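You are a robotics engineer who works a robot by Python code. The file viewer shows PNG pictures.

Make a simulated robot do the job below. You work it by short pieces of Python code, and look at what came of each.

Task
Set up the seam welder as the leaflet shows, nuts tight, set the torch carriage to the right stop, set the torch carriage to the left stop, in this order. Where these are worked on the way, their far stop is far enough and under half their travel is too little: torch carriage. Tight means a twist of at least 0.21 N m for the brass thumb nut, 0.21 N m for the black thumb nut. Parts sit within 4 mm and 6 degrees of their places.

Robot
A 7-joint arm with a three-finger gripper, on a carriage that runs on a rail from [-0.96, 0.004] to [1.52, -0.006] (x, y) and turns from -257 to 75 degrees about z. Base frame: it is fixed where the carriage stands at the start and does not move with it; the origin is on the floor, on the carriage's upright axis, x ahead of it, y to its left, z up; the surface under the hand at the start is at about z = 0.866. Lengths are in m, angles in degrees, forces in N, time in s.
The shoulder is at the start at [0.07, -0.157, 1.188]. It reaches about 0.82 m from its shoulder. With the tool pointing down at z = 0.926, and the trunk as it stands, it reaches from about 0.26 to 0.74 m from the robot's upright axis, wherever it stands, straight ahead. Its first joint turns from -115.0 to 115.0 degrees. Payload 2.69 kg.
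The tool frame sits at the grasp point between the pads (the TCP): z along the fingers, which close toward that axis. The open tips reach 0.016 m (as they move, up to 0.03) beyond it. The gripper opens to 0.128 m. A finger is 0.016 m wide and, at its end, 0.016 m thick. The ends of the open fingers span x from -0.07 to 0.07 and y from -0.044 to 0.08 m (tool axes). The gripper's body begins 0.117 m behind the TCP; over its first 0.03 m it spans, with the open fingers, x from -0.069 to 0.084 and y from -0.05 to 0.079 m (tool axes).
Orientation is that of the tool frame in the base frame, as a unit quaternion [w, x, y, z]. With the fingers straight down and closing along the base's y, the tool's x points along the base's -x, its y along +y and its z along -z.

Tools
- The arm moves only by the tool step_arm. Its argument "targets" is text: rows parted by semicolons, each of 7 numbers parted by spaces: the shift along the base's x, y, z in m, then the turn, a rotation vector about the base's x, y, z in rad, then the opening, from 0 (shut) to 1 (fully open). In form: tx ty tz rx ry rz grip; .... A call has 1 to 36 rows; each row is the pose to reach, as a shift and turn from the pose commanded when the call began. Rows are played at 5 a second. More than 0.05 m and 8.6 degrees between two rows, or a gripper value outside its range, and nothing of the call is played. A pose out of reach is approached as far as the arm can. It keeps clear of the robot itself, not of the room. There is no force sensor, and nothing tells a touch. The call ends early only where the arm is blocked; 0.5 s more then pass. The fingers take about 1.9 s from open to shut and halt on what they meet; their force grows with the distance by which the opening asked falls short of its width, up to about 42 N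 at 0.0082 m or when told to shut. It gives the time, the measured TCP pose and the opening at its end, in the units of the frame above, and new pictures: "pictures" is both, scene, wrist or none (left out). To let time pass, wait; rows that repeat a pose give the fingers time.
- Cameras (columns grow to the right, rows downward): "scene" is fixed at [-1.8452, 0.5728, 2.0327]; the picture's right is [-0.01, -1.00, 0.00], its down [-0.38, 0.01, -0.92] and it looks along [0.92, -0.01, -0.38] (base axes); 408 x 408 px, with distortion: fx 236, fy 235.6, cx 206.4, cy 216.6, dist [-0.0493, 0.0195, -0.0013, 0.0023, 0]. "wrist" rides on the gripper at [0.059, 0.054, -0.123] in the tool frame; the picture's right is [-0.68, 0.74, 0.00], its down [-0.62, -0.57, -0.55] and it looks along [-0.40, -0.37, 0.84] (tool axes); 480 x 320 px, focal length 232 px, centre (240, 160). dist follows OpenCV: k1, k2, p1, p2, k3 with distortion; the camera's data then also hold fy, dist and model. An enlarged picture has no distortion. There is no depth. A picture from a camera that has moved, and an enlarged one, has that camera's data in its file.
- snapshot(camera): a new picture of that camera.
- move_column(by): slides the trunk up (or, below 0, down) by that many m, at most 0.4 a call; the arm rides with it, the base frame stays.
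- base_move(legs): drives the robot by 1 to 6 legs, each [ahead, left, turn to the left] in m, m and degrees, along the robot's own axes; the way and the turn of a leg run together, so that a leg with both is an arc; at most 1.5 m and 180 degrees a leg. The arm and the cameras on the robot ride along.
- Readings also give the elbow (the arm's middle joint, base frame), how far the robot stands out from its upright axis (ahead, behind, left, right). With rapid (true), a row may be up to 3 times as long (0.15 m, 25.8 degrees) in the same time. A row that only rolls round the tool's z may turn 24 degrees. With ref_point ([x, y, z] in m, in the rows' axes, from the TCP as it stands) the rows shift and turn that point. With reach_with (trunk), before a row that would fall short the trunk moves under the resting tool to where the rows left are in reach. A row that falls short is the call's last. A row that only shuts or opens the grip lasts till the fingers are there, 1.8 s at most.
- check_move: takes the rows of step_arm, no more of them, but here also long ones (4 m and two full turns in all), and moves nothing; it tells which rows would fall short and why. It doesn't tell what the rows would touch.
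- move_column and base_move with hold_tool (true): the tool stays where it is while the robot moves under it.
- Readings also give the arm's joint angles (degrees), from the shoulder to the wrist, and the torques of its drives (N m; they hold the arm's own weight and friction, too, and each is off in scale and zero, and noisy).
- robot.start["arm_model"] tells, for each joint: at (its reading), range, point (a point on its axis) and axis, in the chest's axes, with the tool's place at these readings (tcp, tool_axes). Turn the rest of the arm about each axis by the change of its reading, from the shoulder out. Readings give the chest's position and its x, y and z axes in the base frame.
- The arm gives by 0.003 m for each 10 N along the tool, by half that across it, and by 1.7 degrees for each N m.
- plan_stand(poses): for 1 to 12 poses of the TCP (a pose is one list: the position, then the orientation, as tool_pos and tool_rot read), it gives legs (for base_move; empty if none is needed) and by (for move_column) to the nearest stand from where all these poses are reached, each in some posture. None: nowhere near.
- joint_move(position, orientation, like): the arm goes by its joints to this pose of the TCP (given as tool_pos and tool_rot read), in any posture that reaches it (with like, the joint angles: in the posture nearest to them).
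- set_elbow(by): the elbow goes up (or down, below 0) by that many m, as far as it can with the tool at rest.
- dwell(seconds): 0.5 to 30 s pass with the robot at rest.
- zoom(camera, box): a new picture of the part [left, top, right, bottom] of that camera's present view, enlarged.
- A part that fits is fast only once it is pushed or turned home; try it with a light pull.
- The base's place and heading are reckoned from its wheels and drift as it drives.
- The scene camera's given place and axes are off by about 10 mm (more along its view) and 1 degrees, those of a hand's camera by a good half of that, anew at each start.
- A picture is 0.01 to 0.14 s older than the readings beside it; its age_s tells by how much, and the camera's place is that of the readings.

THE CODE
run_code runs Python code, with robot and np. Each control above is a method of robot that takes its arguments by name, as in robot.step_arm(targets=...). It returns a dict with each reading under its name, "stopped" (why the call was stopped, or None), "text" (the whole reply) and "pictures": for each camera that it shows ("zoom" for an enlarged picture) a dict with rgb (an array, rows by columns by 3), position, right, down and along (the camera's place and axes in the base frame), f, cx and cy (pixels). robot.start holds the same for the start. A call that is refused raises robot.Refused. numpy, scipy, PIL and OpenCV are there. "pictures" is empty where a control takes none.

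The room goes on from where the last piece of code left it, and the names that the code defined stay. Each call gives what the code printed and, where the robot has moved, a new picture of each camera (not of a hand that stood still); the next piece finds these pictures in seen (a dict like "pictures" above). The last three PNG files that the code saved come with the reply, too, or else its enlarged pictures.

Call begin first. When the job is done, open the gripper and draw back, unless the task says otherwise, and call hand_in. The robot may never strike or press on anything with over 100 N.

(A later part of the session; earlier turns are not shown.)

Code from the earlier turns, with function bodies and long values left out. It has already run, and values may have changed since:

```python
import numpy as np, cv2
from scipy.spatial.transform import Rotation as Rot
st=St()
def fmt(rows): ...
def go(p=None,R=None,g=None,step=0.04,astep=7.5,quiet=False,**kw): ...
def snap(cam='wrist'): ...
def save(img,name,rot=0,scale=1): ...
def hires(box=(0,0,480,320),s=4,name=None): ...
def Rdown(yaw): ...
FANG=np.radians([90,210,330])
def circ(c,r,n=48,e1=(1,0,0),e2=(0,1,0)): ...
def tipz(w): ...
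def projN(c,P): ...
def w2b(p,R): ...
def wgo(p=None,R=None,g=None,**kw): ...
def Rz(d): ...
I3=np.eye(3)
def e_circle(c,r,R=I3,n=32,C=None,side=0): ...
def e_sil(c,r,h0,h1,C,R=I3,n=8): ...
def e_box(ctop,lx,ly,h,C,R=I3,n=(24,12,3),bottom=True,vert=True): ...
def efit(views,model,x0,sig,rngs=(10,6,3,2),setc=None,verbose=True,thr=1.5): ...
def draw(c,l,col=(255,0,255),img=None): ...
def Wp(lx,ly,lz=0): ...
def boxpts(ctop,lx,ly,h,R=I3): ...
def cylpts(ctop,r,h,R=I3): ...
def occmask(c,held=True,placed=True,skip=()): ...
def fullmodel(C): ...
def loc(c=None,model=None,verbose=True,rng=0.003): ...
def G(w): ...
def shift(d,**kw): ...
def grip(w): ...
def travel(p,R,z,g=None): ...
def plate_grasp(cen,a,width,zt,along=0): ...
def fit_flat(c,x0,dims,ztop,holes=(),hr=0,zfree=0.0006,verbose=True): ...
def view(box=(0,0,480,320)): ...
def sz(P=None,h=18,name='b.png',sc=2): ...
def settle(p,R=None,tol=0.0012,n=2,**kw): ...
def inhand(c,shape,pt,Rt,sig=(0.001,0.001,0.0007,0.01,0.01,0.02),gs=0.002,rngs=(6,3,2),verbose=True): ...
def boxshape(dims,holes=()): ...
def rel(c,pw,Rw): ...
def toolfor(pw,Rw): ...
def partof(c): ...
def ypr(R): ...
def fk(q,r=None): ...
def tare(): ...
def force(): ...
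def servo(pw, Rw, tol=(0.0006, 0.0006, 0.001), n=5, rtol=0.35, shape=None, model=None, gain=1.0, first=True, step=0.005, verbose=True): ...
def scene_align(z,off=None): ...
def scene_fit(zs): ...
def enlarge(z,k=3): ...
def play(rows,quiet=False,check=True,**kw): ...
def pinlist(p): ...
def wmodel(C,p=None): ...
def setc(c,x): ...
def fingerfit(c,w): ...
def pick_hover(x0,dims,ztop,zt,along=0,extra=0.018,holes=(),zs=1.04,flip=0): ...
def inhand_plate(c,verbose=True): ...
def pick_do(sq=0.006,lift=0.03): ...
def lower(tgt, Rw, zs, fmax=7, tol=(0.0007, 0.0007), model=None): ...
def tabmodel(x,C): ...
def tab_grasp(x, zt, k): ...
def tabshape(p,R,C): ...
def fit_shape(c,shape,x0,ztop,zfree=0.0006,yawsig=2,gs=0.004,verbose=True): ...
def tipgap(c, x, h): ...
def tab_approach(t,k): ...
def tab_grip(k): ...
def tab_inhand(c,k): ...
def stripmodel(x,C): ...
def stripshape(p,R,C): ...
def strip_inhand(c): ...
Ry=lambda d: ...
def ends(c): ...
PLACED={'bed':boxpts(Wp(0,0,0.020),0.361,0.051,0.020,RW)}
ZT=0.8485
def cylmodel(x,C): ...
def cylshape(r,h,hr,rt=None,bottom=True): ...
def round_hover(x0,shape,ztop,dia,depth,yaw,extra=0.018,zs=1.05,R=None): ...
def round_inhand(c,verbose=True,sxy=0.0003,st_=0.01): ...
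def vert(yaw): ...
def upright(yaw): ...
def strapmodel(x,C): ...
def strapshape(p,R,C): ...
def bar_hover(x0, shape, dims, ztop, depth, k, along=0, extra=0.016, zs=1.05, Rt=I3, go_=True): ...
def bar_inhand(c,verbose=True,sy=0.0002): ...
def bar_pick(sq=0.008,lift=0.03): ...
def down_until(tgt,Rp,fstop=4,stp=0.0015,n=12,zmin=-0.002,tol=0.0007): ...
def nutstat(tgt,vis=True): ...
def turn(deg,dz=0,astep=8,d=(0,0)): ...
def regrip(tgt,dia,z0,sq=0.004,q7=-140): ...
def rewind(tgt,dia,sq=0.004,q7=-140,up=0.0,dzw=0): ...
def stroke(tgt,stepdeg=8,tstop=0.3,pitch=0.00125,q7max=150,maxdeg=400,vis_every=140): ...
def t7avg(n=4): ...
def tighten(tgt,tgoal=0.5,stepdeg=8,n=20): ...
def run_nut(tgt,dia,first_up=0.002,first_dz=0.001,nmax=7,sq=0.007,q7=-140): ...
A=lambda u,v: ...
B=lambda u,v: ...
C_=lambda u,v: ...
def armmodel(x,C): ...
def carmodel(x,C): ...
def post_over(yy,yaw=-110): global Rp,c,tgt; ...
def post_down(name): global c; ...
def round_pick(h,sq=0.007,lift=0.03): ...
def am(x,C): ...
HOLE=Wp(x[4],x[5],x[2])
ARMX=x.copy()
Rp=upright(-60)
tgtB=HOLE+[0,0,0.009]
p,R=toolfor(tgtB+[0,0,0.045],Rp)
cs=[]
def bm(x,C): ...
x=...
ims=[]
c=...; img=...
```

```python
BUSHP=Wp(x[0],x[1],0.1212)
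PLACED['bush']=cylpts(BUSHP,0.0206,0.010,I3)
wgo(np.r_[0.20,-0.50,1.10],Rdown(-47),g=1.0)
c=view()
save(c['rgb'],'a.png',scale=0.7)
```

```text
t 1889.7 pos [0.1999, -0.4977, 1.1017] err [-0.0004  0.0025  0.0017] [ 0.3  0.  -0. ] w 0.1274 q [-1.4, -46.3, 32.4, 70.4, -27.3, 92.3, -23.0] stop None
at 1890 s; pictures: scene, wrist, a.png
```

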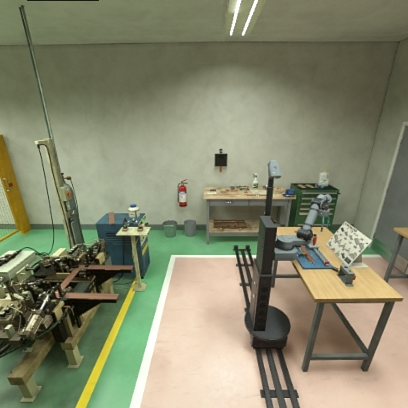

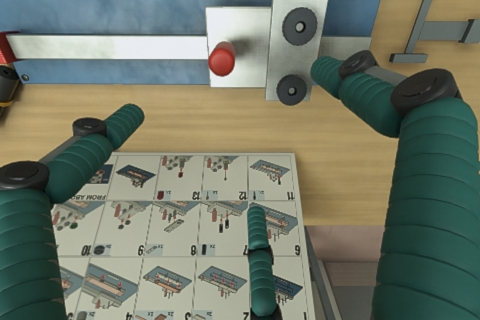

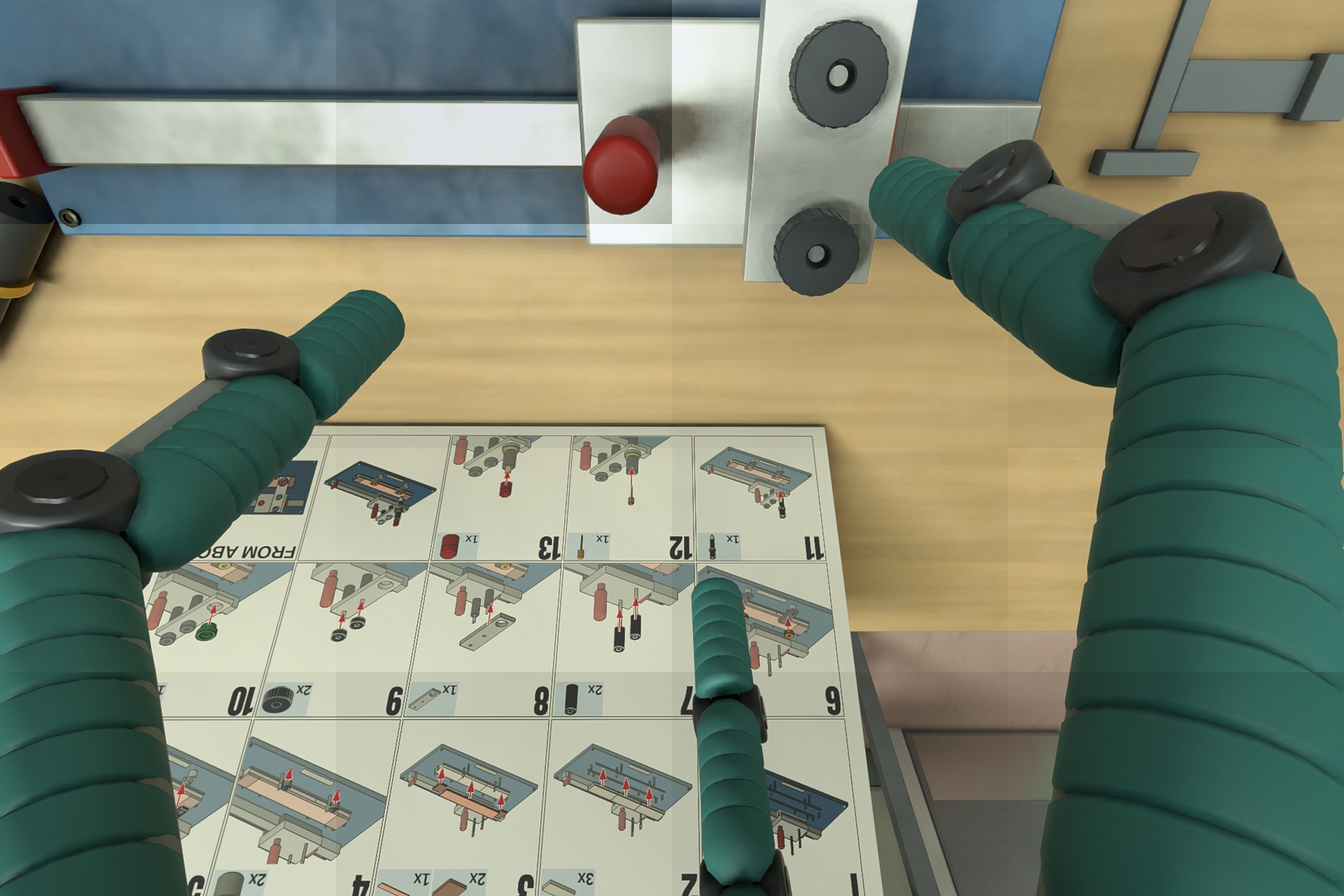

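```python
wgo(np.r_[0.15,-0.56,1.03],Rdown(-47),g=1.0)
s=snap('wrist') if False else None
c=hires((90,100,390,220),6) 
save(c['rgb'],'a.png',rot=2,scale=1.0)
print(c['rgb'].shape)
```

```text
t 1891.3 pos [0.1488, -0.5584, 1.0332] err [-0.0016  0.0019  0.0032] [ 0.2 -0.1  0.1] w 0.1274 q [5.5, -44.5, 40.2, 72.9, -22.3, 79.2, -26.9] stop None
(960, 1920, 3)
at 1891 s; pictures: scene, wrist, a.png
```

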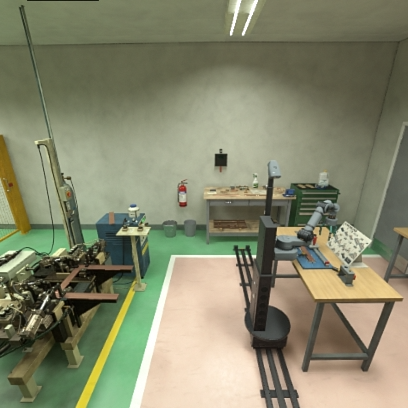

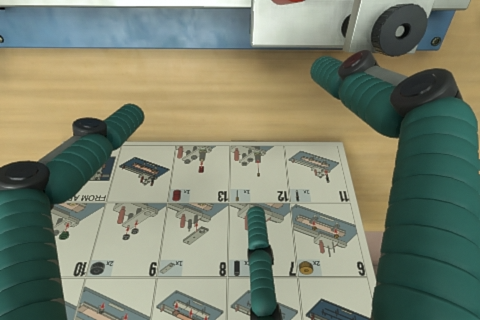

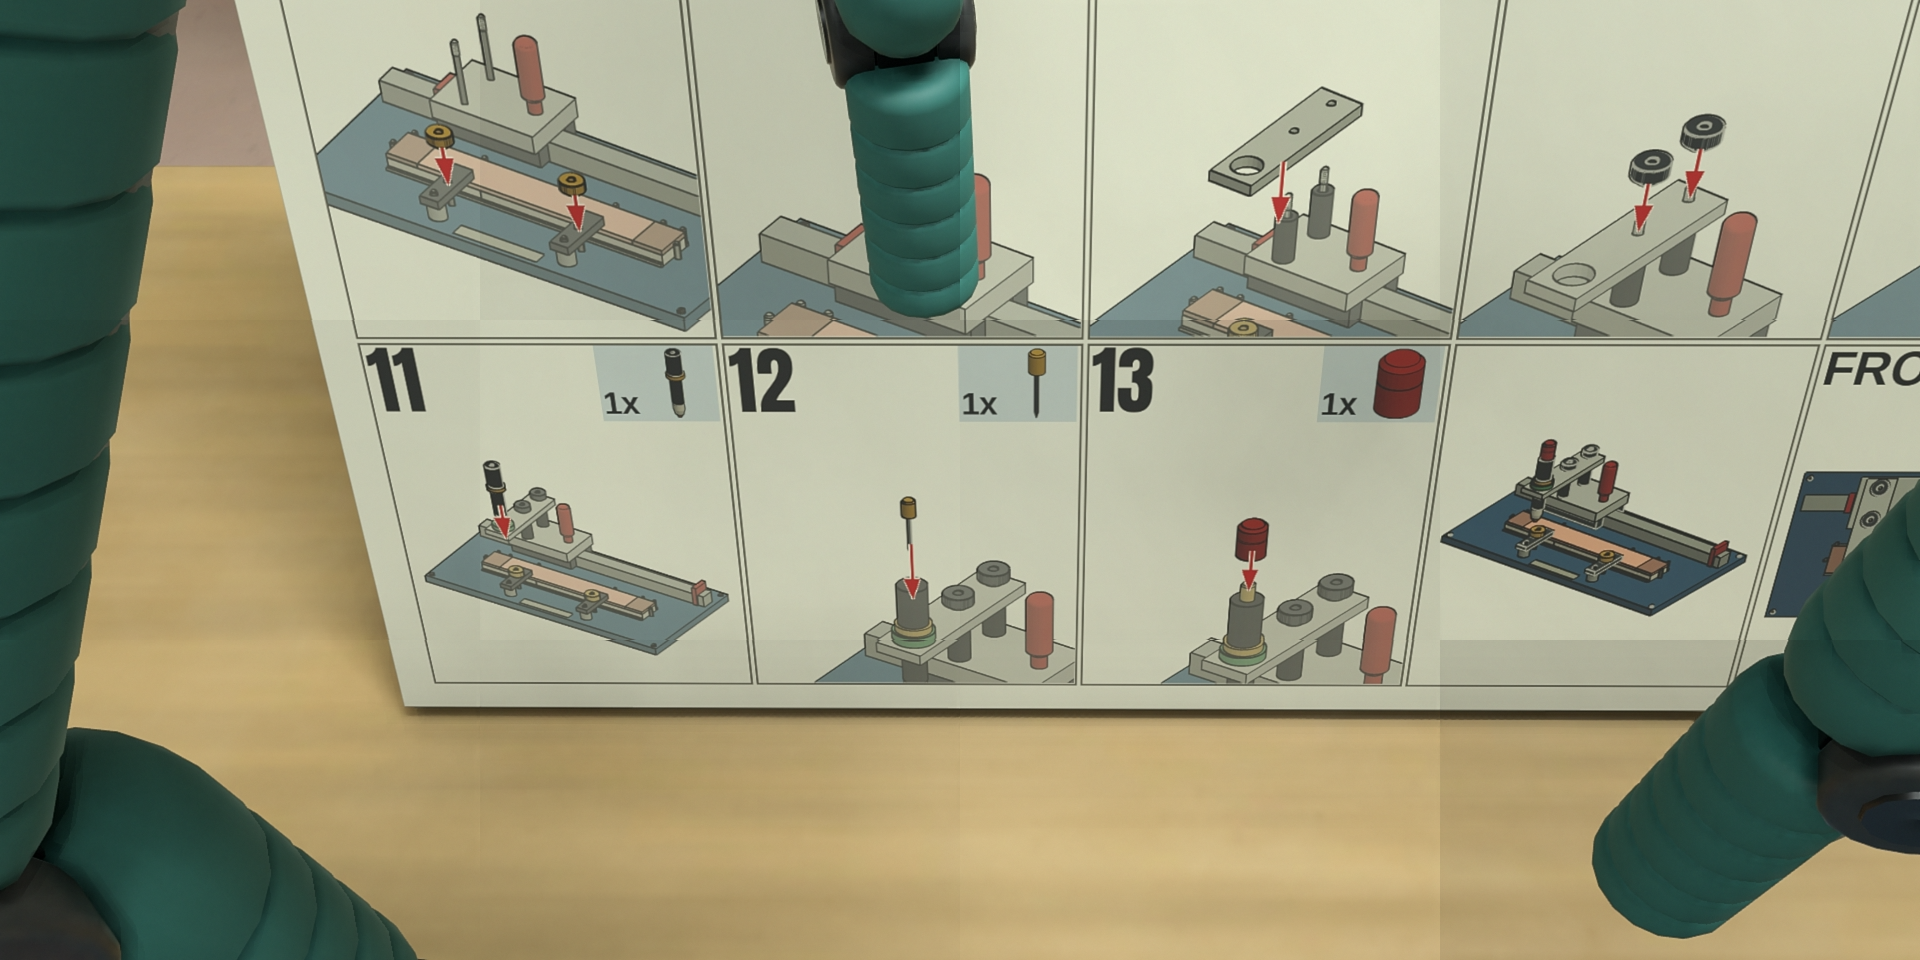

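```python
wgo(np.r_[0.15,-0.54,1.10],quiet=True)
TV=[]
for p,yaw in (((-0.175,-0.53,1.03),-92),((-0.175,-0.53,1.03),-2),((-0.175,-0.53,1.03),-182+360-90)):
    travel(np.array(p),Rdown(yaw),1.10 if not TV else 1.03,1.0)
    c=view();TV.append(c)
    save(c['rgb'],'abc'[len(TV)-1]+'.png',scale=0.7)
```

```text
t 1895.2 pos [-0.1712, -0.5283, 1.0314] err [0.0035 0.0026 0.0014] [ 0.2  0.1 -0.2] w 0.1274 q [37.2, -43.3, 22.7, 105.5, -16.3, 60.8, -8.6] stop None
t 1898.6 pos [-0.1732, -0.5304, 1.0299] err [ 0.0015  0.0005 -0.0001] [0.  0.1 0.3] w 0.1274 q [44.2, -52.2, 25.1, 101.5, -16.9, 62.4, -97.4] stop None
CHECK would fall short: row 11, 12 (row 11: joint 7 at its end (1 is at the shoulder); short by 0.0 m and 6.0 degrees; another posture of the arm reaches the last pose; with reach_with the robot looks for a place from which the rows are in reach)
Traceback (most recent call last):
  File "code140", line 4, in <module>
    travel(np.array(p),Rdown(yaw),1.10 if not TV else 1.03,1.0)
    ~~~~~~^^^^^^^^^^^^^^^^^^^^^^^^^^^^^^^^^^^^^^^^^^^^^^^^^^^^^
  File "code35", line 63, in travel
    if 'every row' not in t: print('CHECK',t);raise RuntimeError('reach')
                                              ^^^^^^^^^^^^^^^^^^^^^^^^^^^
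RuntimeError: reach
at 1899 s; pictures: scene, wrist, a.png, b.png
```

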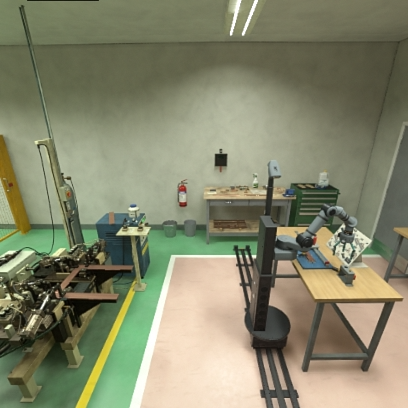

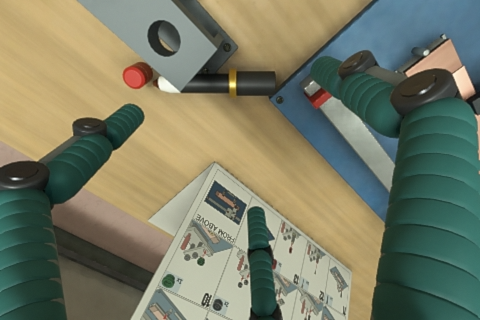

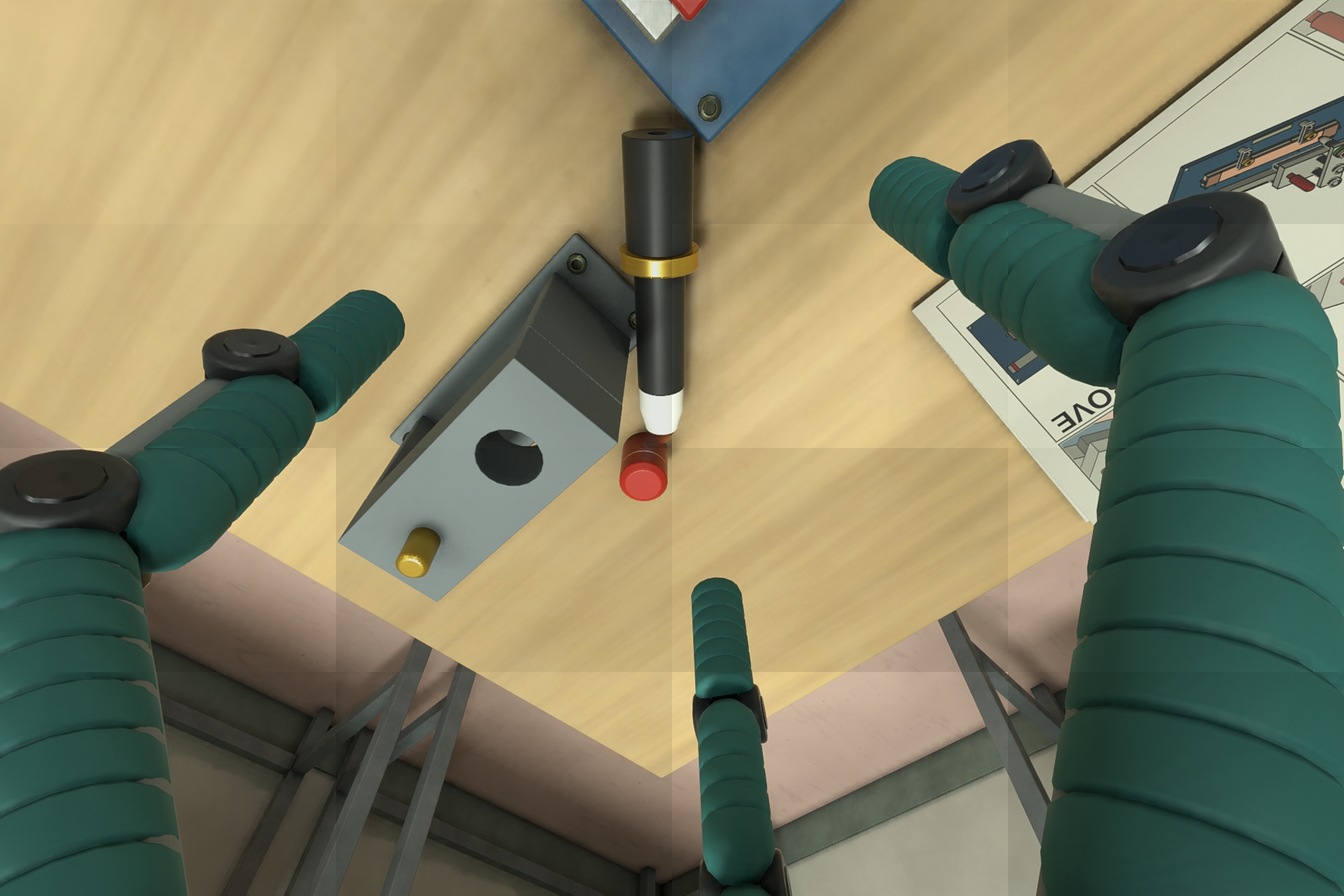

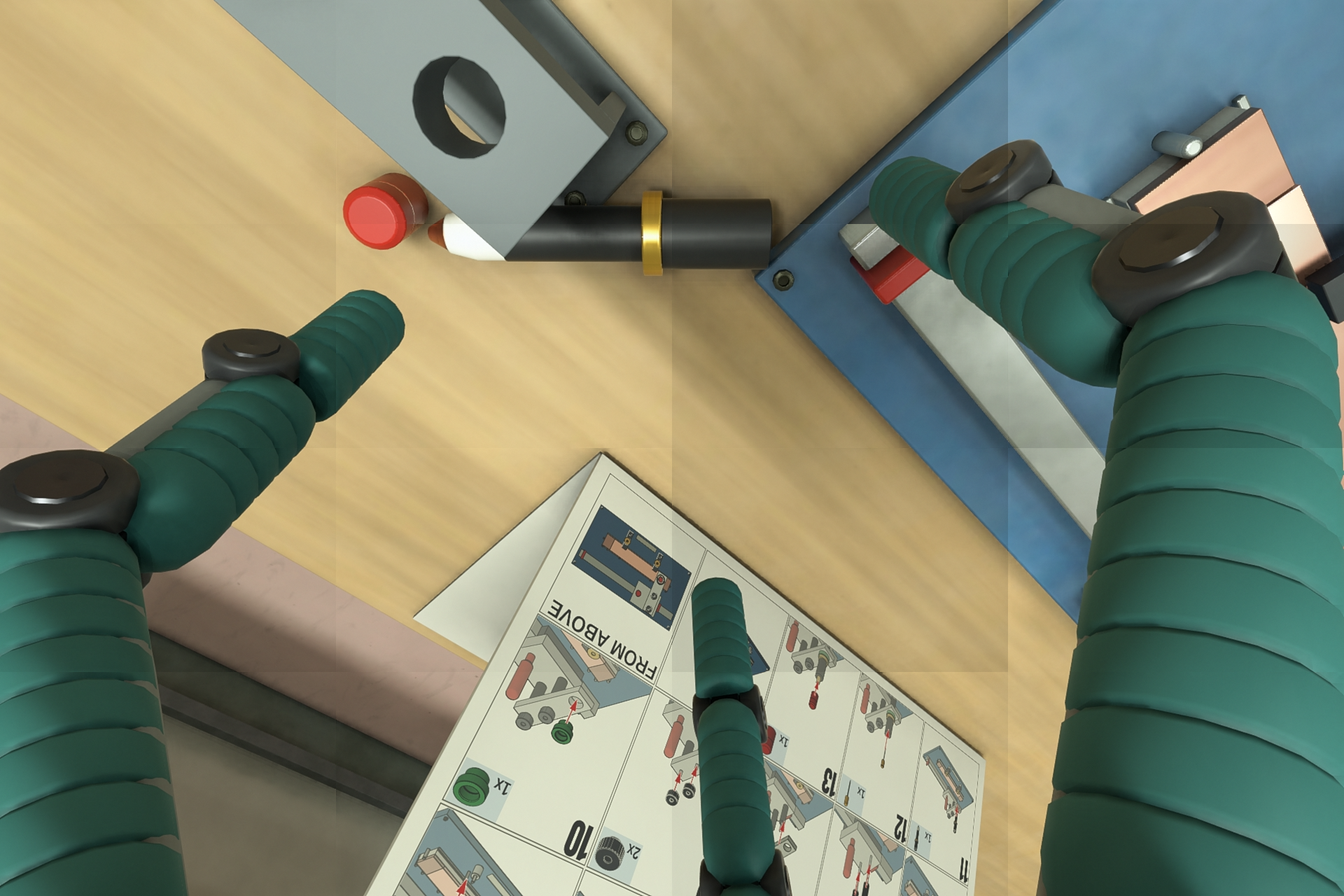

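```python
wgo(R=Rdown(-92),quiet=True)
wgo(np.array([-0.17,-0.55,1.02]),Rdown(-182))
c=view();TV.append(c)
save(c['rgb'],'a.png',scale=0.7)
print(st.r['chest position'],st.r['elbow'])
```

```text
t 1904.9 pos [-0.1694, -0.5515, 1.021] err [ 0.0002 -0.0006  0.001 ] [0.1 0.1 0.1] w 0.1274 q [29.8, -33.8, 25.2, 104.0, -16.2, 59.4, 79.8] stop None
[-0.113, 0.0003, 1.1778] [-0.181, -0.3491, 1.4233]
at 1905 s; pictures: scene, wrist, a.png
```

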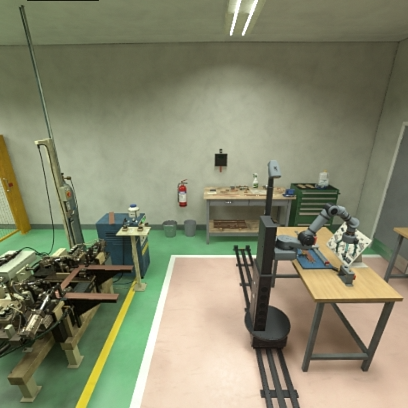

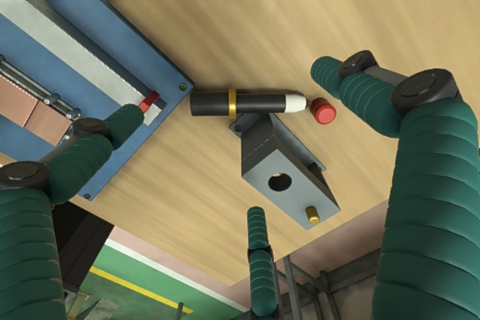

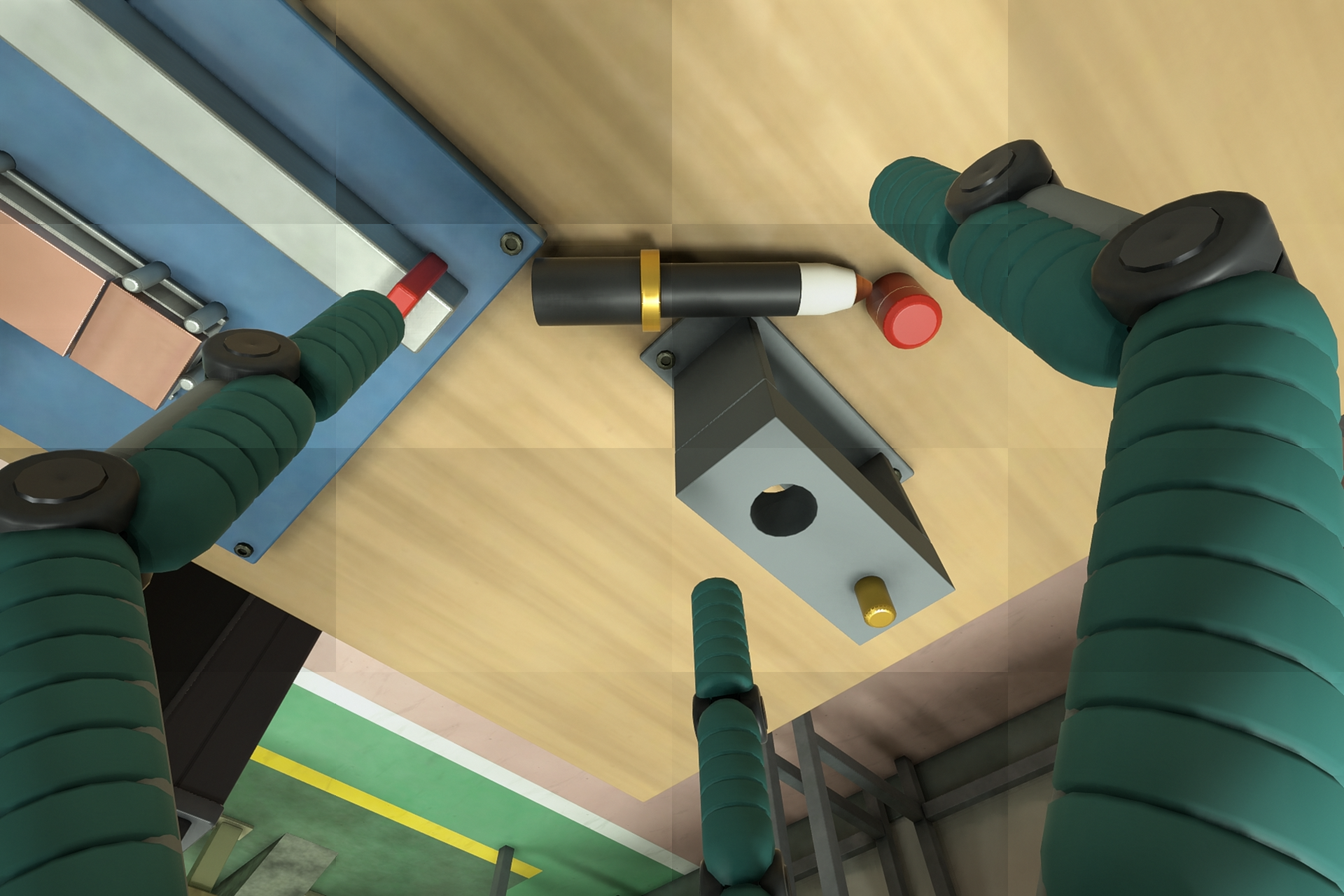

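```python
def axR(az,el):
    z=np.array([np.cos(np.radians(el))*np.cos(np.radians(az)),np.cos(np.radians(el))*np.sin(np.radians(az)),np.sin(np.radians(el))])
    y=np.cross([0,0,1],z);y/=np.linalg.norm(y);return np.array([np.cross(y,z),y,z]).T
def capvis(p,R,C,sg): return sg*((C-p)@R[:,2])>0
def tshape(p,R,C,d):
    r1,s1,s2,r2,r3,s3,s4,r4,rh=d
    z=R[:,2];o=e_sil(p,r1,-s1+0.002,-0.002,C,R,14)+e_sil(p,r3,-s3+0.001,-s2-0.002,C,R,16)+e_sil(p,r2,-s2+0.001,-s1-0.001,C,R,3)
    o+=e_circle(p,r1,R,32,C,0 if capvis(p,R,C,1) else 1)
    if ((C-p)@z)/np.linalg.norm(C-p)>0.3: o+=e_circle(p,rh,R,16)
    o+=e_circle(p-z*s1,r2,R,32,C,1)+e_circle(p-z*s2,r2,R,32,C,1)+e_circle(p-z*s3,r3,R,28,C,1)+e_circle(p-z*s4,r4,R,20,C,1)
    return o
tm=lambda x,C: tshape(x[:3],axR(x[3],x[4]),C,x[5:])
for c in TV: c['occ2']=None
x0=np.r_[-0.1433,-0.4951,0.868,45.6,1.5,0.014,0.048,0.055,0.0172,0.012,0.112,0.140,0.008,0.004]
ims=[]
for c in TV:
    img=draw(c,tm(x0,c['position']));u=projN(c,np.array([[-0.195,-0.55,0.866]]))[0].astype(int)
    ims.append(img[max(0,u[1]-300):max(0,u[1]-300)+600,u[0]-300:u[0]+300])
save(np.concatenate(ims,1),'a.png',scale=1)
```

```text
at 1905 s; pictures: a.png
```

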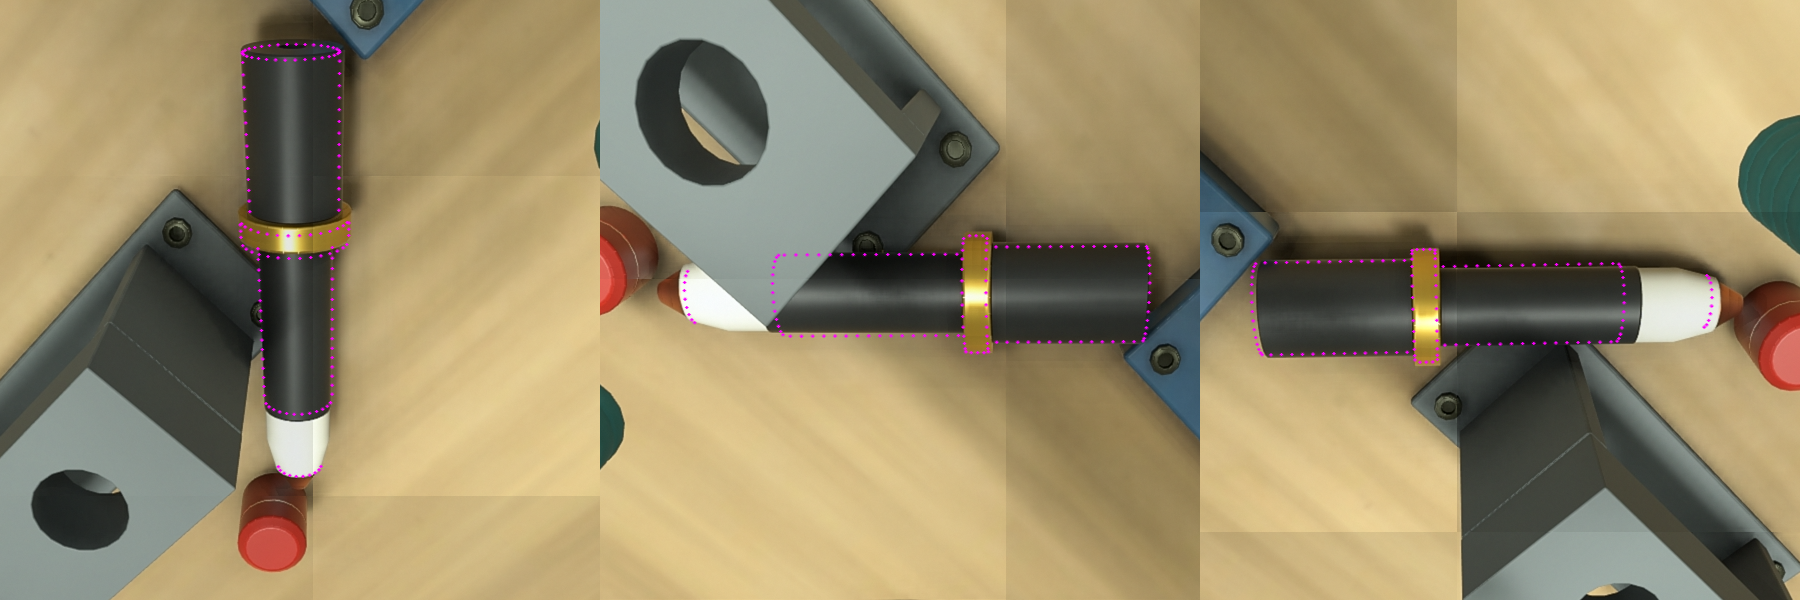

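```python
for c in TV: 
    c['pos0']=c.get('pos0',c['position'].copy())
x0[10]=0.1165;x0[11]=0.142
def setc_t(c,x):
    i=[id(t) for t in TV].index(id(c));c['position']=c['pos0']+x[14+3*i:17+3*i]
xt=efit(TV,lambda x,C: tm(x[:14],C),np.r_[x0,np.zeros(9)],np.r_[[0.003]*3,2,2,[0.002]*9,[0.0007]*9],rngs=(10,6,3,2),setc=setc_t)
print(xt.round(5),efit.sd.round(5))
ims=[]
for c in TV:
    setc_t(c,xt)
    img=draw(c,tm(xt[:14],c['position']));u=projN(c,np.array([[-0.195,-0.55,0.866]]))[0].astype(int)
    ims.append(img[max(0,u[1]-300):max(0,u[1]-300)+600,u[0]-300:u[0]+300])
save(np.concatenate(ims,1),'a.png',scale=1)
```

```text
edges 376 inl 327 med 0.34
[-0.1432 -0.4952  0.866  45.2069  1.1908  0.0147  0.047   0.055   0.0178  0.0117  0.1168  0.142   0.0082  0.004  -0.0009 -0.0006 -0.     -0.0002  0.0002
  0.0003  0.0011  0.0004 -0.0002] [0.0004 0.0004 0.0013 0.1124 0.3762 0.0001 0.0003 0.0003 0.0002 0.0001 0.0005 0.0007 0.0005 0.002  0.0004 0.0004 0.0006 0.0005 0.0005 0.0006 0.0004 0.0006
 0.0006]
at 1905 s; pictures: a.png
```

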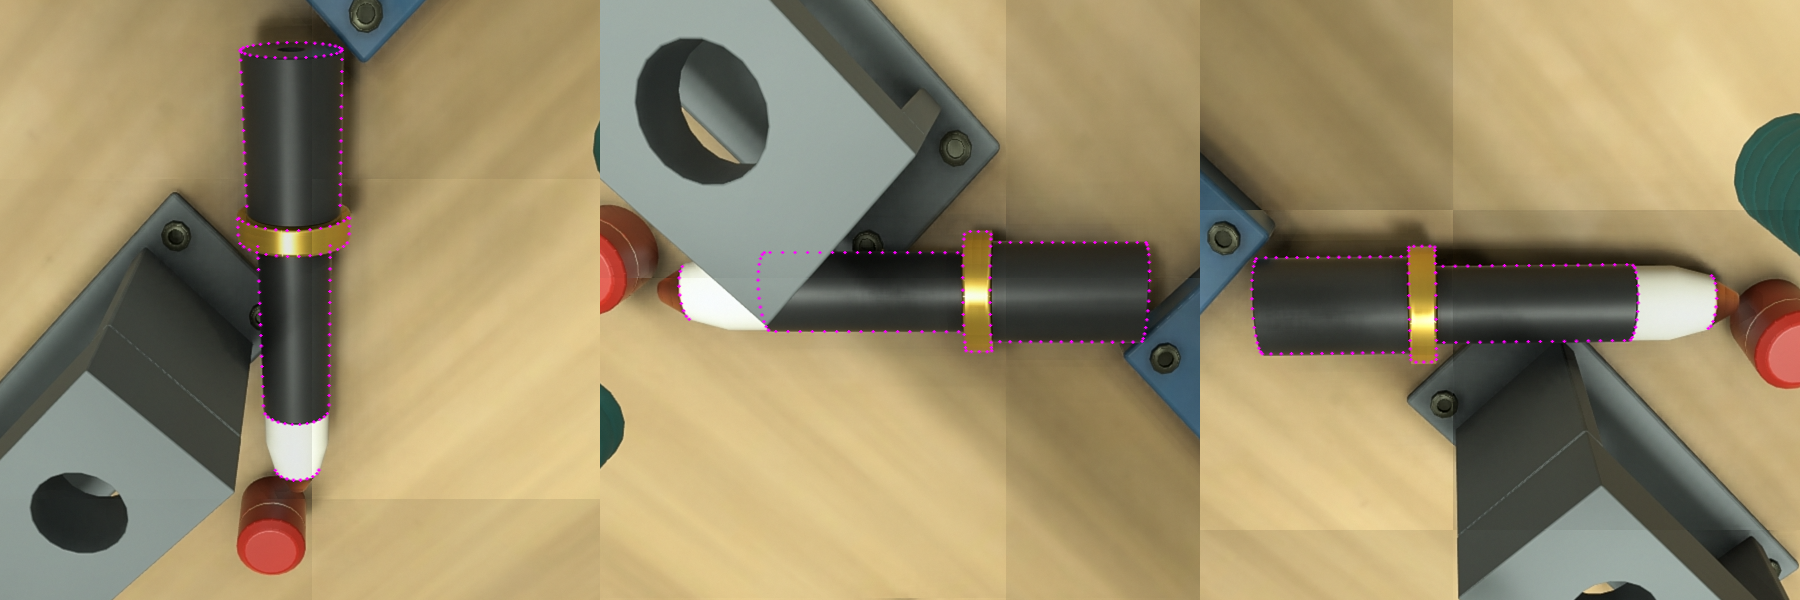

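```python
TD=xt[5:14].copy();TD[-1]=0.004
def sm(x,C):
    R=Rz(x[3]);p=np.r_[x[:3]]
    o=e_box(p,x[4],x[5],0.03,C,R,(20,10,4),bottom=False,vert=False)+e_circle(p+R@[x[6],0,0],x[7],I3,32)
    o+=e_box(np.r_[x[:2],x[8]],x[9],x[10],0.004,C,R,(24,10,2),bottom=False,vert=False)
    return o
xs=np.r_[-0.2823,-0.528,0.9525,0,0.1195,0.05,0.025,0.0125,ZT+0.005,0.152,0.05]
xs=efit(TV,sm,xs,[.002,.002,.002,1,.002,.002,.002,.001,.002,.003,.003],rngs=(10,6,3,2));print(xs.round(4))
ims=[]
for c in TV:
    img=draw(c,sm(xs,c['position']));u=projN(c,np.array([[-0.25,-0.53,0.90]]))[0].astype(int)
    ims.append(img[max(0,u[1]-300):max(0,u[1]-300)+600,u[0]-300:u[0]+300])
save(np.concatenate(ims,1),'a.png',scale=1)
```

```text
edges 309 inl 295 med 0.22
[-0.2817 -0.5277  0.9523 -0.3536  0.1194  0.0497  0.0249  0.013   0.8532  0.1502  0.0488]
at 1905 s; pictures: a.png
```

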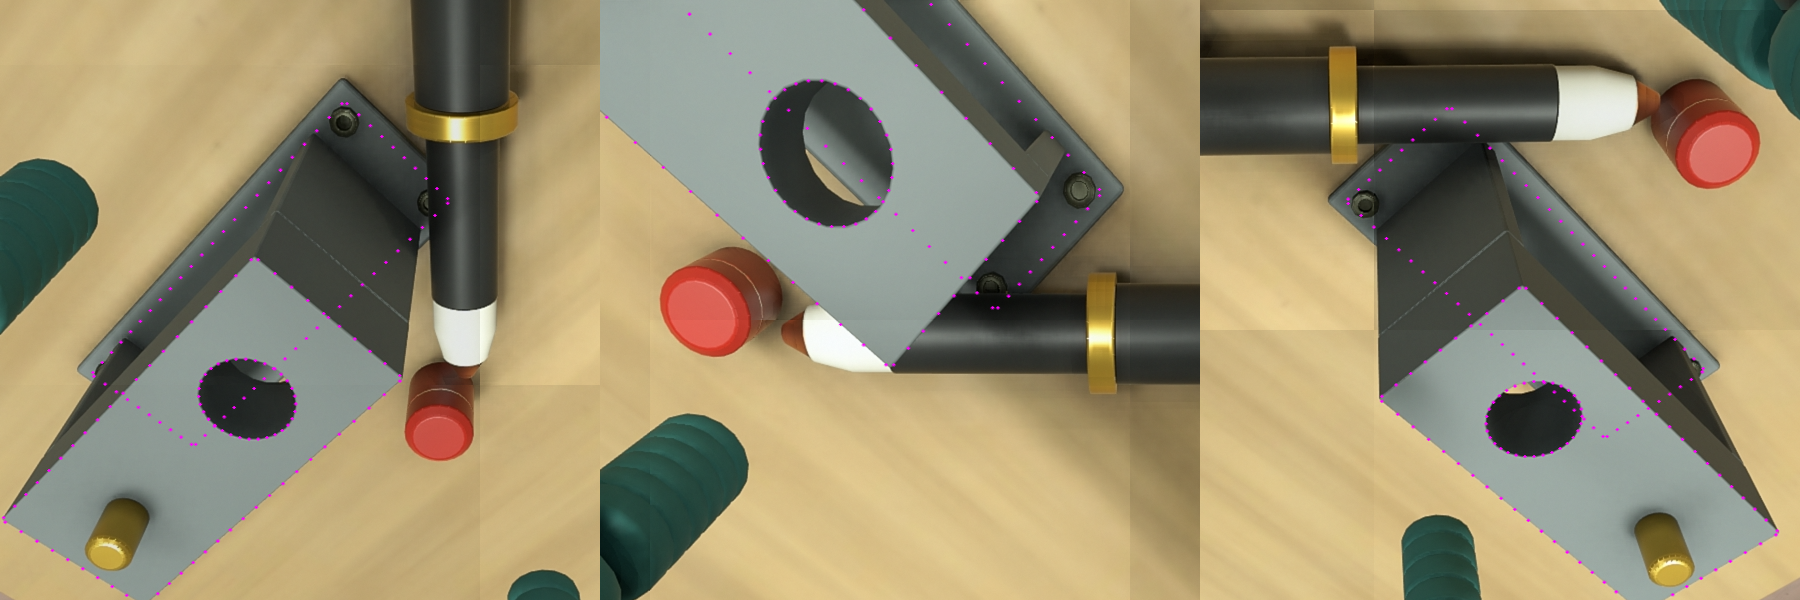

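```python
def handcloud(w):
    P=[];r=w/2+0.008;zt=tipz(w);lab=[]
    for i,a in enumerate(FANG):
        er=np.array([np.cos(a),np.sin(a),0]);et=np.array([-np.sin(a),np.cos(a),0]);ez=np.array([0,0,1.]);Q=[]
        for h in np.arange(0,0.035,0.004): Q.append(circ(er*r+ez*(zt-h),0.008,12))
        for cc,rad in ((er*(r+0.0068)+ez*(zt-0.0386),0.0088),(er*(r+0.008)+ez*(zt-0.080),0.0095)):
            for t in (-0.009,0,0.009): Q.append(circ(cc+et*t,rad,12,er,ez))
        for h in np.arange(0.04,0.081,0.005): Q.append(circ(er*(r+0.003)+ez*(zt-h),0.011,12))
        for u in np.linspace(0,1,10): Q.append(circ(er*((r+0.006)*(1-u)+0.05*u)+ez*(zt-0.085-0.065*u),0.015,12))
        Q=np.concatenate(Q);P.append(Q);lab+=[i]*len(Q)
    Q=np.concatenate([circ(np.array([0,0,z]),0.066,24) for z in (-0.117,-0.14,-0.17,-0.2,-0.23)]+[boxpts([0.059,0.054,-0.11],0.05,0.05,0.05)]);P.append(Q);lab+=[3]*len(Q)
    return np.concatenate(P),np.array(lab)
def dbox(P,lo,hi):
    d=np.maximum(np.array(lo)-P,P-np.array(hi));return np.linalg.norm(np.maximum(d,0),axis=1)+np.minimum(d.max(1),0)
def dcyl(P,ct,r,h):
    d=np.c_[np.linalg.norm(P[:,:2]-ct[:2],axis=1)-r,np.maximum(P[:,2]-ct[2],ct[2]-h-P[:,2])];return np.linalg.norm(np.maximum(d,0),axis=1)+np.minimum(d.max(1),0)
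def wbox(l0,l1): a,b=Wp(*l0),Wp(*l1);return np.minimum(a,b),np.maximum(a,b)
OBS=dict(bench=lambda P:P[:,2]-ZT,stand=lambda P:dbox(P,(-0.3414,-0.5526,ZT),(-0.222,-0.5028,0.9523)),foot=lambda P:dbox(P,(-0.3617,-0.558,ZT),(-0.2017,-0.4977,0.8545)),
 plate=lambda P:dbox(P,(-0.131,-0.515,ZT),(0.39,-0.245,0.8643)),rail=lambda P:dbox(P,(-0.118,-0.478,0.86),(0.39,-0.44,0.915)),
 arm=lambda P:dbox(P,*wbox((0.105,-0.149,0.099),(0.157,0.028,0.111))),bush=lambda P:dcyl(P,BUSHP,0.0206,0.01),nutF=lambda P:dcyl(P,Wp(0.13,-0.075,0.128),0.0153,0.017),
 handle=lambda P:dcyl(P,Wp(0.058,-0.105,0.130),0.013,0.08),clamp=lambda P:dbox(P,*wbox((-0.1,0.0,0),(0.1,0.08,0.06))),elec=lambda P:dcyl(P,np.array([-0.3143,-0.5276,0.970]),0.0063,0.02))
def clear(p,R,w,skip=(),lim=0.03):
    P,lab=handcloud(w);P=P@R.T+p;o={}
    for k,f in OBS.items():
        if k in skip: continue
        d=f(P);i=d.argmin()
        if d[i]<lim: o[k]=(round(d[i]*1000,1),int(lab[i]))
    return o
TB=xt[:3].copy();TB[2]=0.8672;TR=axR(xt[3],1.2)
def tgrasp(TB,TR,beta,s0=0.0285,dep=0.010,off=0.0):
    xb=TR[:,2];Rr=np.cross(xb,[0,0,1]);Rr/=np.linalg.norm(Rr)   # R side
    z=np.cross(xb,Rr);z=z if z[2]<0 else -z
    b=np.radians(beta);z2=z*np.cos(b)-Rr*np.sin(b);y2=np.cross(z2,xb)
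    R=np.c_[xb,y2,z2];r=(0.0227+(0.0227+0.0258)/2)/1.5;w=2*(r-0.008)
    cen=TB-xb*s0-y2*(r-0.0227)+y2*off
    return cen+z2*(dep-tipz(w)),R,w
for beta in (0,6,10,14):
    for dep in (0.009,0.012):
        p,R,w=tgrasp(TB,TR,beta,dep=dep,off=-0.0015);print(beta,dep,round(w,4),clear(p,R,w+0.012))
print(p,R)
```

```text
0 0.009 0.0466 {'bench': (np.float64(8.6), 1), 'stand': (np.float64(-5.8), 1), 'foot': (np.float64(2.6), 1), 'plate': (np.float64(15.5), 0)}
0 0.012 0.0466 {'bench': (np.float64(5.6), 1), 'stand': (np.float64(-6.2), 1), 'foot': (np.float64(-0.4), 1), 'plate': (np.float64(15.5), 0)}
6 0.009 0.0466 {'bench': (np.float64(5.8), 0), 'stand': (np.float64(-0.1), 1), 'foot': (np.float64(5.0), 1), 'plate': (np.float64(15.2), 0), 'rail': (np.float64(28.4), 2)}
6 0.012 0.0466 {'bench': (np.float64(2.8), 0), 'stand': (np.float64(-0.5), 1), 'foot': (np.float64(2.0), 1), 'plate': (np.float64(15.1), 0), 'rail': (np.float64(28.6), 2)}
10 0.009 0.0466 {'bench': (np.float64(3.4), 0), 'stand': (np.float64(1.8), 1), 'foot': (np.float64(6.5), 1), 'plate': (np.float64(15.0), 0), 'rail': (np.float64(26.4), 2)}
10 0.012 0.0466 {'bench': (np.float64(0.5), 0), 'stand': (np.float64(1.5), 1), 'foot': (np.float64(3.5), 1), 'plate': (np.float64(14.8), 0), 'rail': (np.float64(26.4), 2)}
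14 0.009 0.0466 {'bench': (np.float64(1.2), 0), 'stand': (np.float64(3.7), 1), 'foot': (np.float64(8.0), 1), 'plate': (np.float64(14.8), 0), 'rail': (np.float64(24.1), 2)}
14 0.012 0.0466 {'bench': (np.float64(-1.7), 0), 'stand': (np.float64(3.2), 1), 'foot': (np.float64(5.1), 1), 'plate': (np.float64(14.7), 0), 'rail': (np.float64(24.1), 2)}
[-0.1675 -0.5118  0.8861] [[ 0.7044  0.6921 -0.1574]
 [ 0.7095 -0.68    0.1849]
 [ 0.0209 -0.2419 -0.9701]]
at 1905 s; pictures: none, as the robot has not moved
```

```python
def tgrasp(TB,TR,beta,alpha=0,s0=0.028,dep=0.010,off=0.0):
    xb=TR[:,2];Rr=np.cross(xb,[0,0,1]);Rr/=np.linalg.norm(Rr)
    z=np.cross(xb,Rr);z=z if z[2]<0 else -z
    b=np.radians(beta);a=np.radians(alpha);z2=z*np.cos(b)-Rr*np.sin(b);y2=np.cross(z2,xb)
    z3=z2*np.cos(a)-xb*np.sin(a);x3=np.cross(y2,z3)
    R=np.c_[x3,y2,z3];r=(0.0227+(0.0227+0.0258)/2)/1.5;w=2*(r-0.008)
    cen=TB-xb*s0-y2*(r-0.0227)+y2*off
    return cen+z3*(dep-tipz(w)),R,w
for alpha in (0,5,8):
  for beta in (5,8,11):
    p,R,w=tgrasp(TB,TR,beta,alpha,dep=0.010,off=-0.001);print(alpha,beta,{k:(float(v[0]),v[1]) for k,v in clear(p,R,w+0.010).items()})
# insertion poses
p,R,w=tgrasp(TB,TR,8,7);pt=R.T@(TB-p);Rt=R.T@TR
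def tpose(pw,phi,pt,Rt):
    # torch vertical with its back centre at pw, tool z towards azimuth phi
    ax=Rt[:,2];zt=np.array([0,0,1.]);e=zt-ax*(zt@ax);e/=np.linalg.norm(e)
    A=np.c_[e,np.cross(ax,e),ax];Rw=Rz(phi)@A.T
    return np.array(pw)-Rw@pt,Rw
for phi in (10,0,-20,-40,-60,-90):
    for gap in (0.007,0.010):
        p2,R2=tpose(BUSHP+[0,0,0.055+gap],phi,pt,Rt);print(phi,gap,{k:(float(v[0]),v[1]) for k,v in clear(p2,R2,w).items()},{k:(float(v[0]),v[1]) for k,v in clear(p2,R2,w+0.01,lim=0.012).items()})
```

```text
0 5 {'bench': (5.4, 0), 'stand': (0.1, 1), 'foot': (3.5, 1), 'plate': (14.6, 0), 'rail': (28.4, 2)}
0 8 {'bench': (3.6, 0), 'stand': (2.5, 1), 'foot': (4.6, 1), 'plate': (14.4, 0), 'rail': (27.1, 2)}
0 11 {'bench': (1.9, 0), 'stand': (3.8, 1), 'foot': (5.8, 1), 'plate': (14.3, 0), 'rail': (25.4, 2)}
5 5 {'bench': (5.2, 0), 'stand': (3.3, 1), 'foot': (6.5, 1), 'plate': (15.0, 0), 'rail': (25.9, 2)}
5 8 {'bench': (3.6, 0), 'stand': (4.7, 1), 'foot': (7.5, 1), 'plate': (14.9, 0), 'rail': (24.1, 2)}
5 11 {'bench': (1.9, 0), 'stand': (6.1, 1), 'foot': (8.5, 1), 'plate': (14.8, 0), 'rail': (22.3, 2)}
8 5 {'bench': (5.0, 0), 'stand': (4.6, 1), 'foot': (7.8, 1), 'plate': (14.9, 0), 'rail': (23.8, 2)}
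8 8 {'bench': (3.4, 0), 'stand': (6.0, 1), 'foot': (9.1, 1), 'plate': (14.8, 0), 'rail': (22.0, 2)}
8 11 {'bench': (1.7, 0), 'stand': (7.5, 1), 'foot': (10.1, 1), 'plate': (14.7, 0), 'rail': (20.3, 2)}
10 0.007 {'arm': (6.5, 1), 'bush': (-0.3, 1)} {'arm': (3.9, 1), 'bush': (-0.7, 1)}
10 0.01 {'arm': (9.2, 1), 'bush': (2.1, 1)} {'arm': (6.1, 1), 'bush': (0.6, 1)}
0 0.007 {'arm': (4.6, 1), 'bush': (-0.3, 1)} {'arm': (1.5, 1), 'bush': (-0.7, 1)}
0 0.01 {'arm': (7.1, 1), 'bush': (2.1, 1)} {'arm': (4.4, 1), 'bush': (0.6, 1)}
-20 0.007 {'arm': (6.0, 1), 'bush': (-0.3, 1)} {'arm': (3.9, 1), 'bush': (-0.7, 1)}
-20 0.01 {'arm': (8.1, 1), 'bush': (2.1, 1)} {'arm': (6.6, 1), 'bush': (0.6, 1)}
-40 0.007 {'arm': (8.1, 1), 'bush': (-0.3, 1)} {'arm': (3.9, 1), 'bush': (-0.7, 1)}
-40 0.01 {'arm': (10.7, 1), 'bush': (2.1, 1)} {'arm': (6.9, 1), 'bush': (0.6, 1)}
-60 0.007 {'arm': (8.1, 1), 'bush': (-0.3, 1)} {'arm': (3.9, 1), 'bush': (-0.7, 1)}
-60 0.01 {'arm': (10.7, 1), 'bush': (2.1, 1)} {'arm': (6.9, 1), 'bush': (0.6, 1)}
-90 0.007 {'arm': (4.0, 1), 'bush': (-0.3, 1)} {'arm': (1.5, 1), 'bush': (-0.7, 1)}
-90 0.01 {'arm': (6.7, 1), 'bush': (2.1, 1)} {'arm': (3.6, 1), 'bush': (0.6, 1)}
at 1905 s; pictures: none, as the robot has not moved
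```

```python
def chkpath(way):
    rows=[(*w2b(a,b),st.g) for a,b in way]
    t=robot.check_move(targets=fmt(rows))['text'];print(t);return t
for phi in (10,-20,-40,-60,-90):
    p2,R2=tpose(BUSHP+[0,0,0.055+0.009],phi,pt,Rt)
    way=[(p+[0,0,0.12],R),(p,R),(np.r_[-0.13,-0.50,1.10],R),(np.r_[0.05,-0.42,1.17],Rot.from_rotvec(0.5*Rot.from_matrix(R2@R.T).as_rotvec()).as_matrix()@R),(p2+[0,0,0.12],R2),(p2,R2)]
    print(phi);chkpath(way)
print(robot.start['arm_model'])
```

```text
10
every row is in reach
-20
every row is in reach
-40
would fall short: row 5, 6 (row 5: joint 2, 5 at its end (1 is at the shoulder); short by 0.074 m and 20.0 degrees; the last pose is in reach with the trunk moved by -0.1 m; with reach_with the robot looks for a place from which the rows are in reach)
-60
would fall short: row 5, 6 (row 5: joint 2, 7 at its end (1 is at the shoulder); short by 0.051 m and 15.0 degrees; the last pose is in reach with the trunk moved by -0.05 m; with reach_with the robot looks for a place from which the rows are in reach)
-90
would fall short: row 5, 6 (row 5: the arm would meet the robot's body; short by 0.18 m and 59.0 degrees; another posture of the arm reaches the last pose; with reach_with the robot looks for a place from which the rows are in reach)
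{'at': [86.45, 21.76, 10.55, 96.51, -25.28, 86.71, -133.48], 'range': [[-112.0, 112.0], [-135.0, 135.0], [-18.0, 155.0], [2.0, 147.0], [-164.0, 164.0], [-164.0, 164.0], [-172.0, 172.0]], 'point': [[0.06, 0.0, -0.1], [0.0697, -0.1567, -0.02], [0.0697, -0.1567, 0.0], [0.0425, -0.2394, 0.2759], [0.017, -0.317, 0.2876], [-0.0303, -0.4609, 0.2411], [-0.0303, -0.4609, 0.1711]], 'axis': [[0.0, 0.0, -1.0], [0.0, 0.0, -1.0], [0.9499, -0.3125, 0.0], [0.9499, -0.3125, 0.0], [-0.2987, -0.9081, -0.2933], [0.6283, -0.5959, -0.5002], [0.0, 0.0001, -1.0]], 'slides': [False, False, False, False, False, False, False], 'tcp': [-0.0303, -0.4609, -0.0389], 'tool_axes': [[-1.0, 0.0, 0.0], [0.0, 1.0, 0.0001], [0.0, 0.0001, -1.0]]}
at 1905 s; pictures: scene, wrist
```

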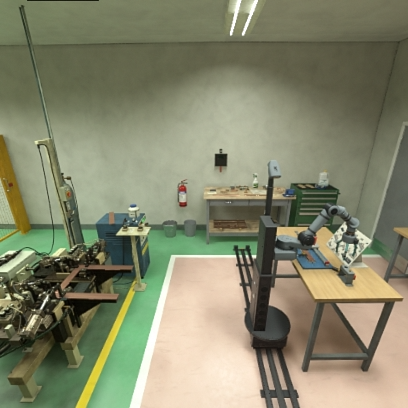

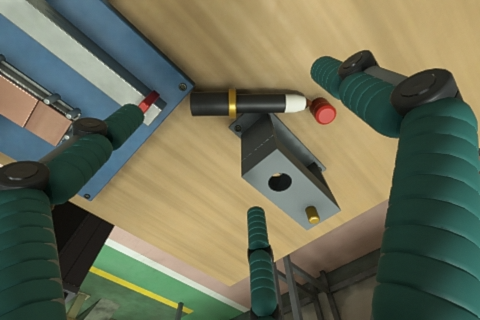

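```python
PHI=-5
p2,R2=tpose(BUSHP+[0,0,0.055+0.009],PHI,pt,Rt)
Rm=Rot.from_rotvec(0.5*Rot.from_matrix(R2@R.T).as_rotvec()).as_matrix()@R
wgo(np.r_[-0.13,-0.50,1.10],R,g=G(w))
wgo(np.r_[0.05,-0.42,1.17],Rm);print(st.r['elbow'],st.r['chest position'])
wgo(p2+[0,0,0.12],R2);print(st.r['elbow'],st.r['chest position'])
print(fk(st.r['joint angles'])[2].round(3))
c=loc(view())
save(draw(c,fullmodel(c['position'])),'a.png',scale=0.7)
sz(np.array([0.05,-0.36,1.1]),50,'s.png',2)
```

```text
t 1907.2 pos [-0.1297, -0.5, 1.1028] err [0.     0.0008 0.0028] [-0.2  0.1  0.4] w 0.0464 q [24.1, -41.8, 11.9, 104.6, -32.7, 80.5, 42.4] stop None
t 1909.0 pos [0.051, -0.4201, 1.172] err [0.0009 0.0004 0.002 ] [-0.   0.1  0. ] w 0.0464 q [28.8, -44.1, 2.6, 113.2, 17.8, 81.9, 40.5] stop None
[-0.1758, -0.2437, 1.4607] [-0.1128, 0.0002, 1.1779]
t 1910.9 pos [0.2399, -0.344, 1.1472] err [-0.0014  0.001   0.0033] [ 0.  -0.  -0.3] w 0.0464 q [37.4, -89.2, 29.0, 147.8, 117.3, 96.4, -27.5] stop None
[-0.075, -0.2881, 1.4112] [-0.1128, 0.0004, 1.1782]
[[-0.113 -0.06   1.078]
 [-0.209 -0.184  1.158]
 [-0.209 -0.184  1.178]
 [-0.075 -0.289  1.412]
 [-0.045 -0.314  1.34 ]
 [-0.038 -0.319  1.182]
 [ 0.031 -0.326  1.173]]
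loc (70, 66) 0.26 p [ 237.7 -343.9 1145.8] v-m [-1.7 -0.2 -1.6] [0.   0.01 0.07] v-c [-3.6  1.   1.9] [ 0.09 -0.02 -0.15] sd [0.5  0.43 0.56]
at 1911 s; pictures: scene, wrist, a.png, s.png
```

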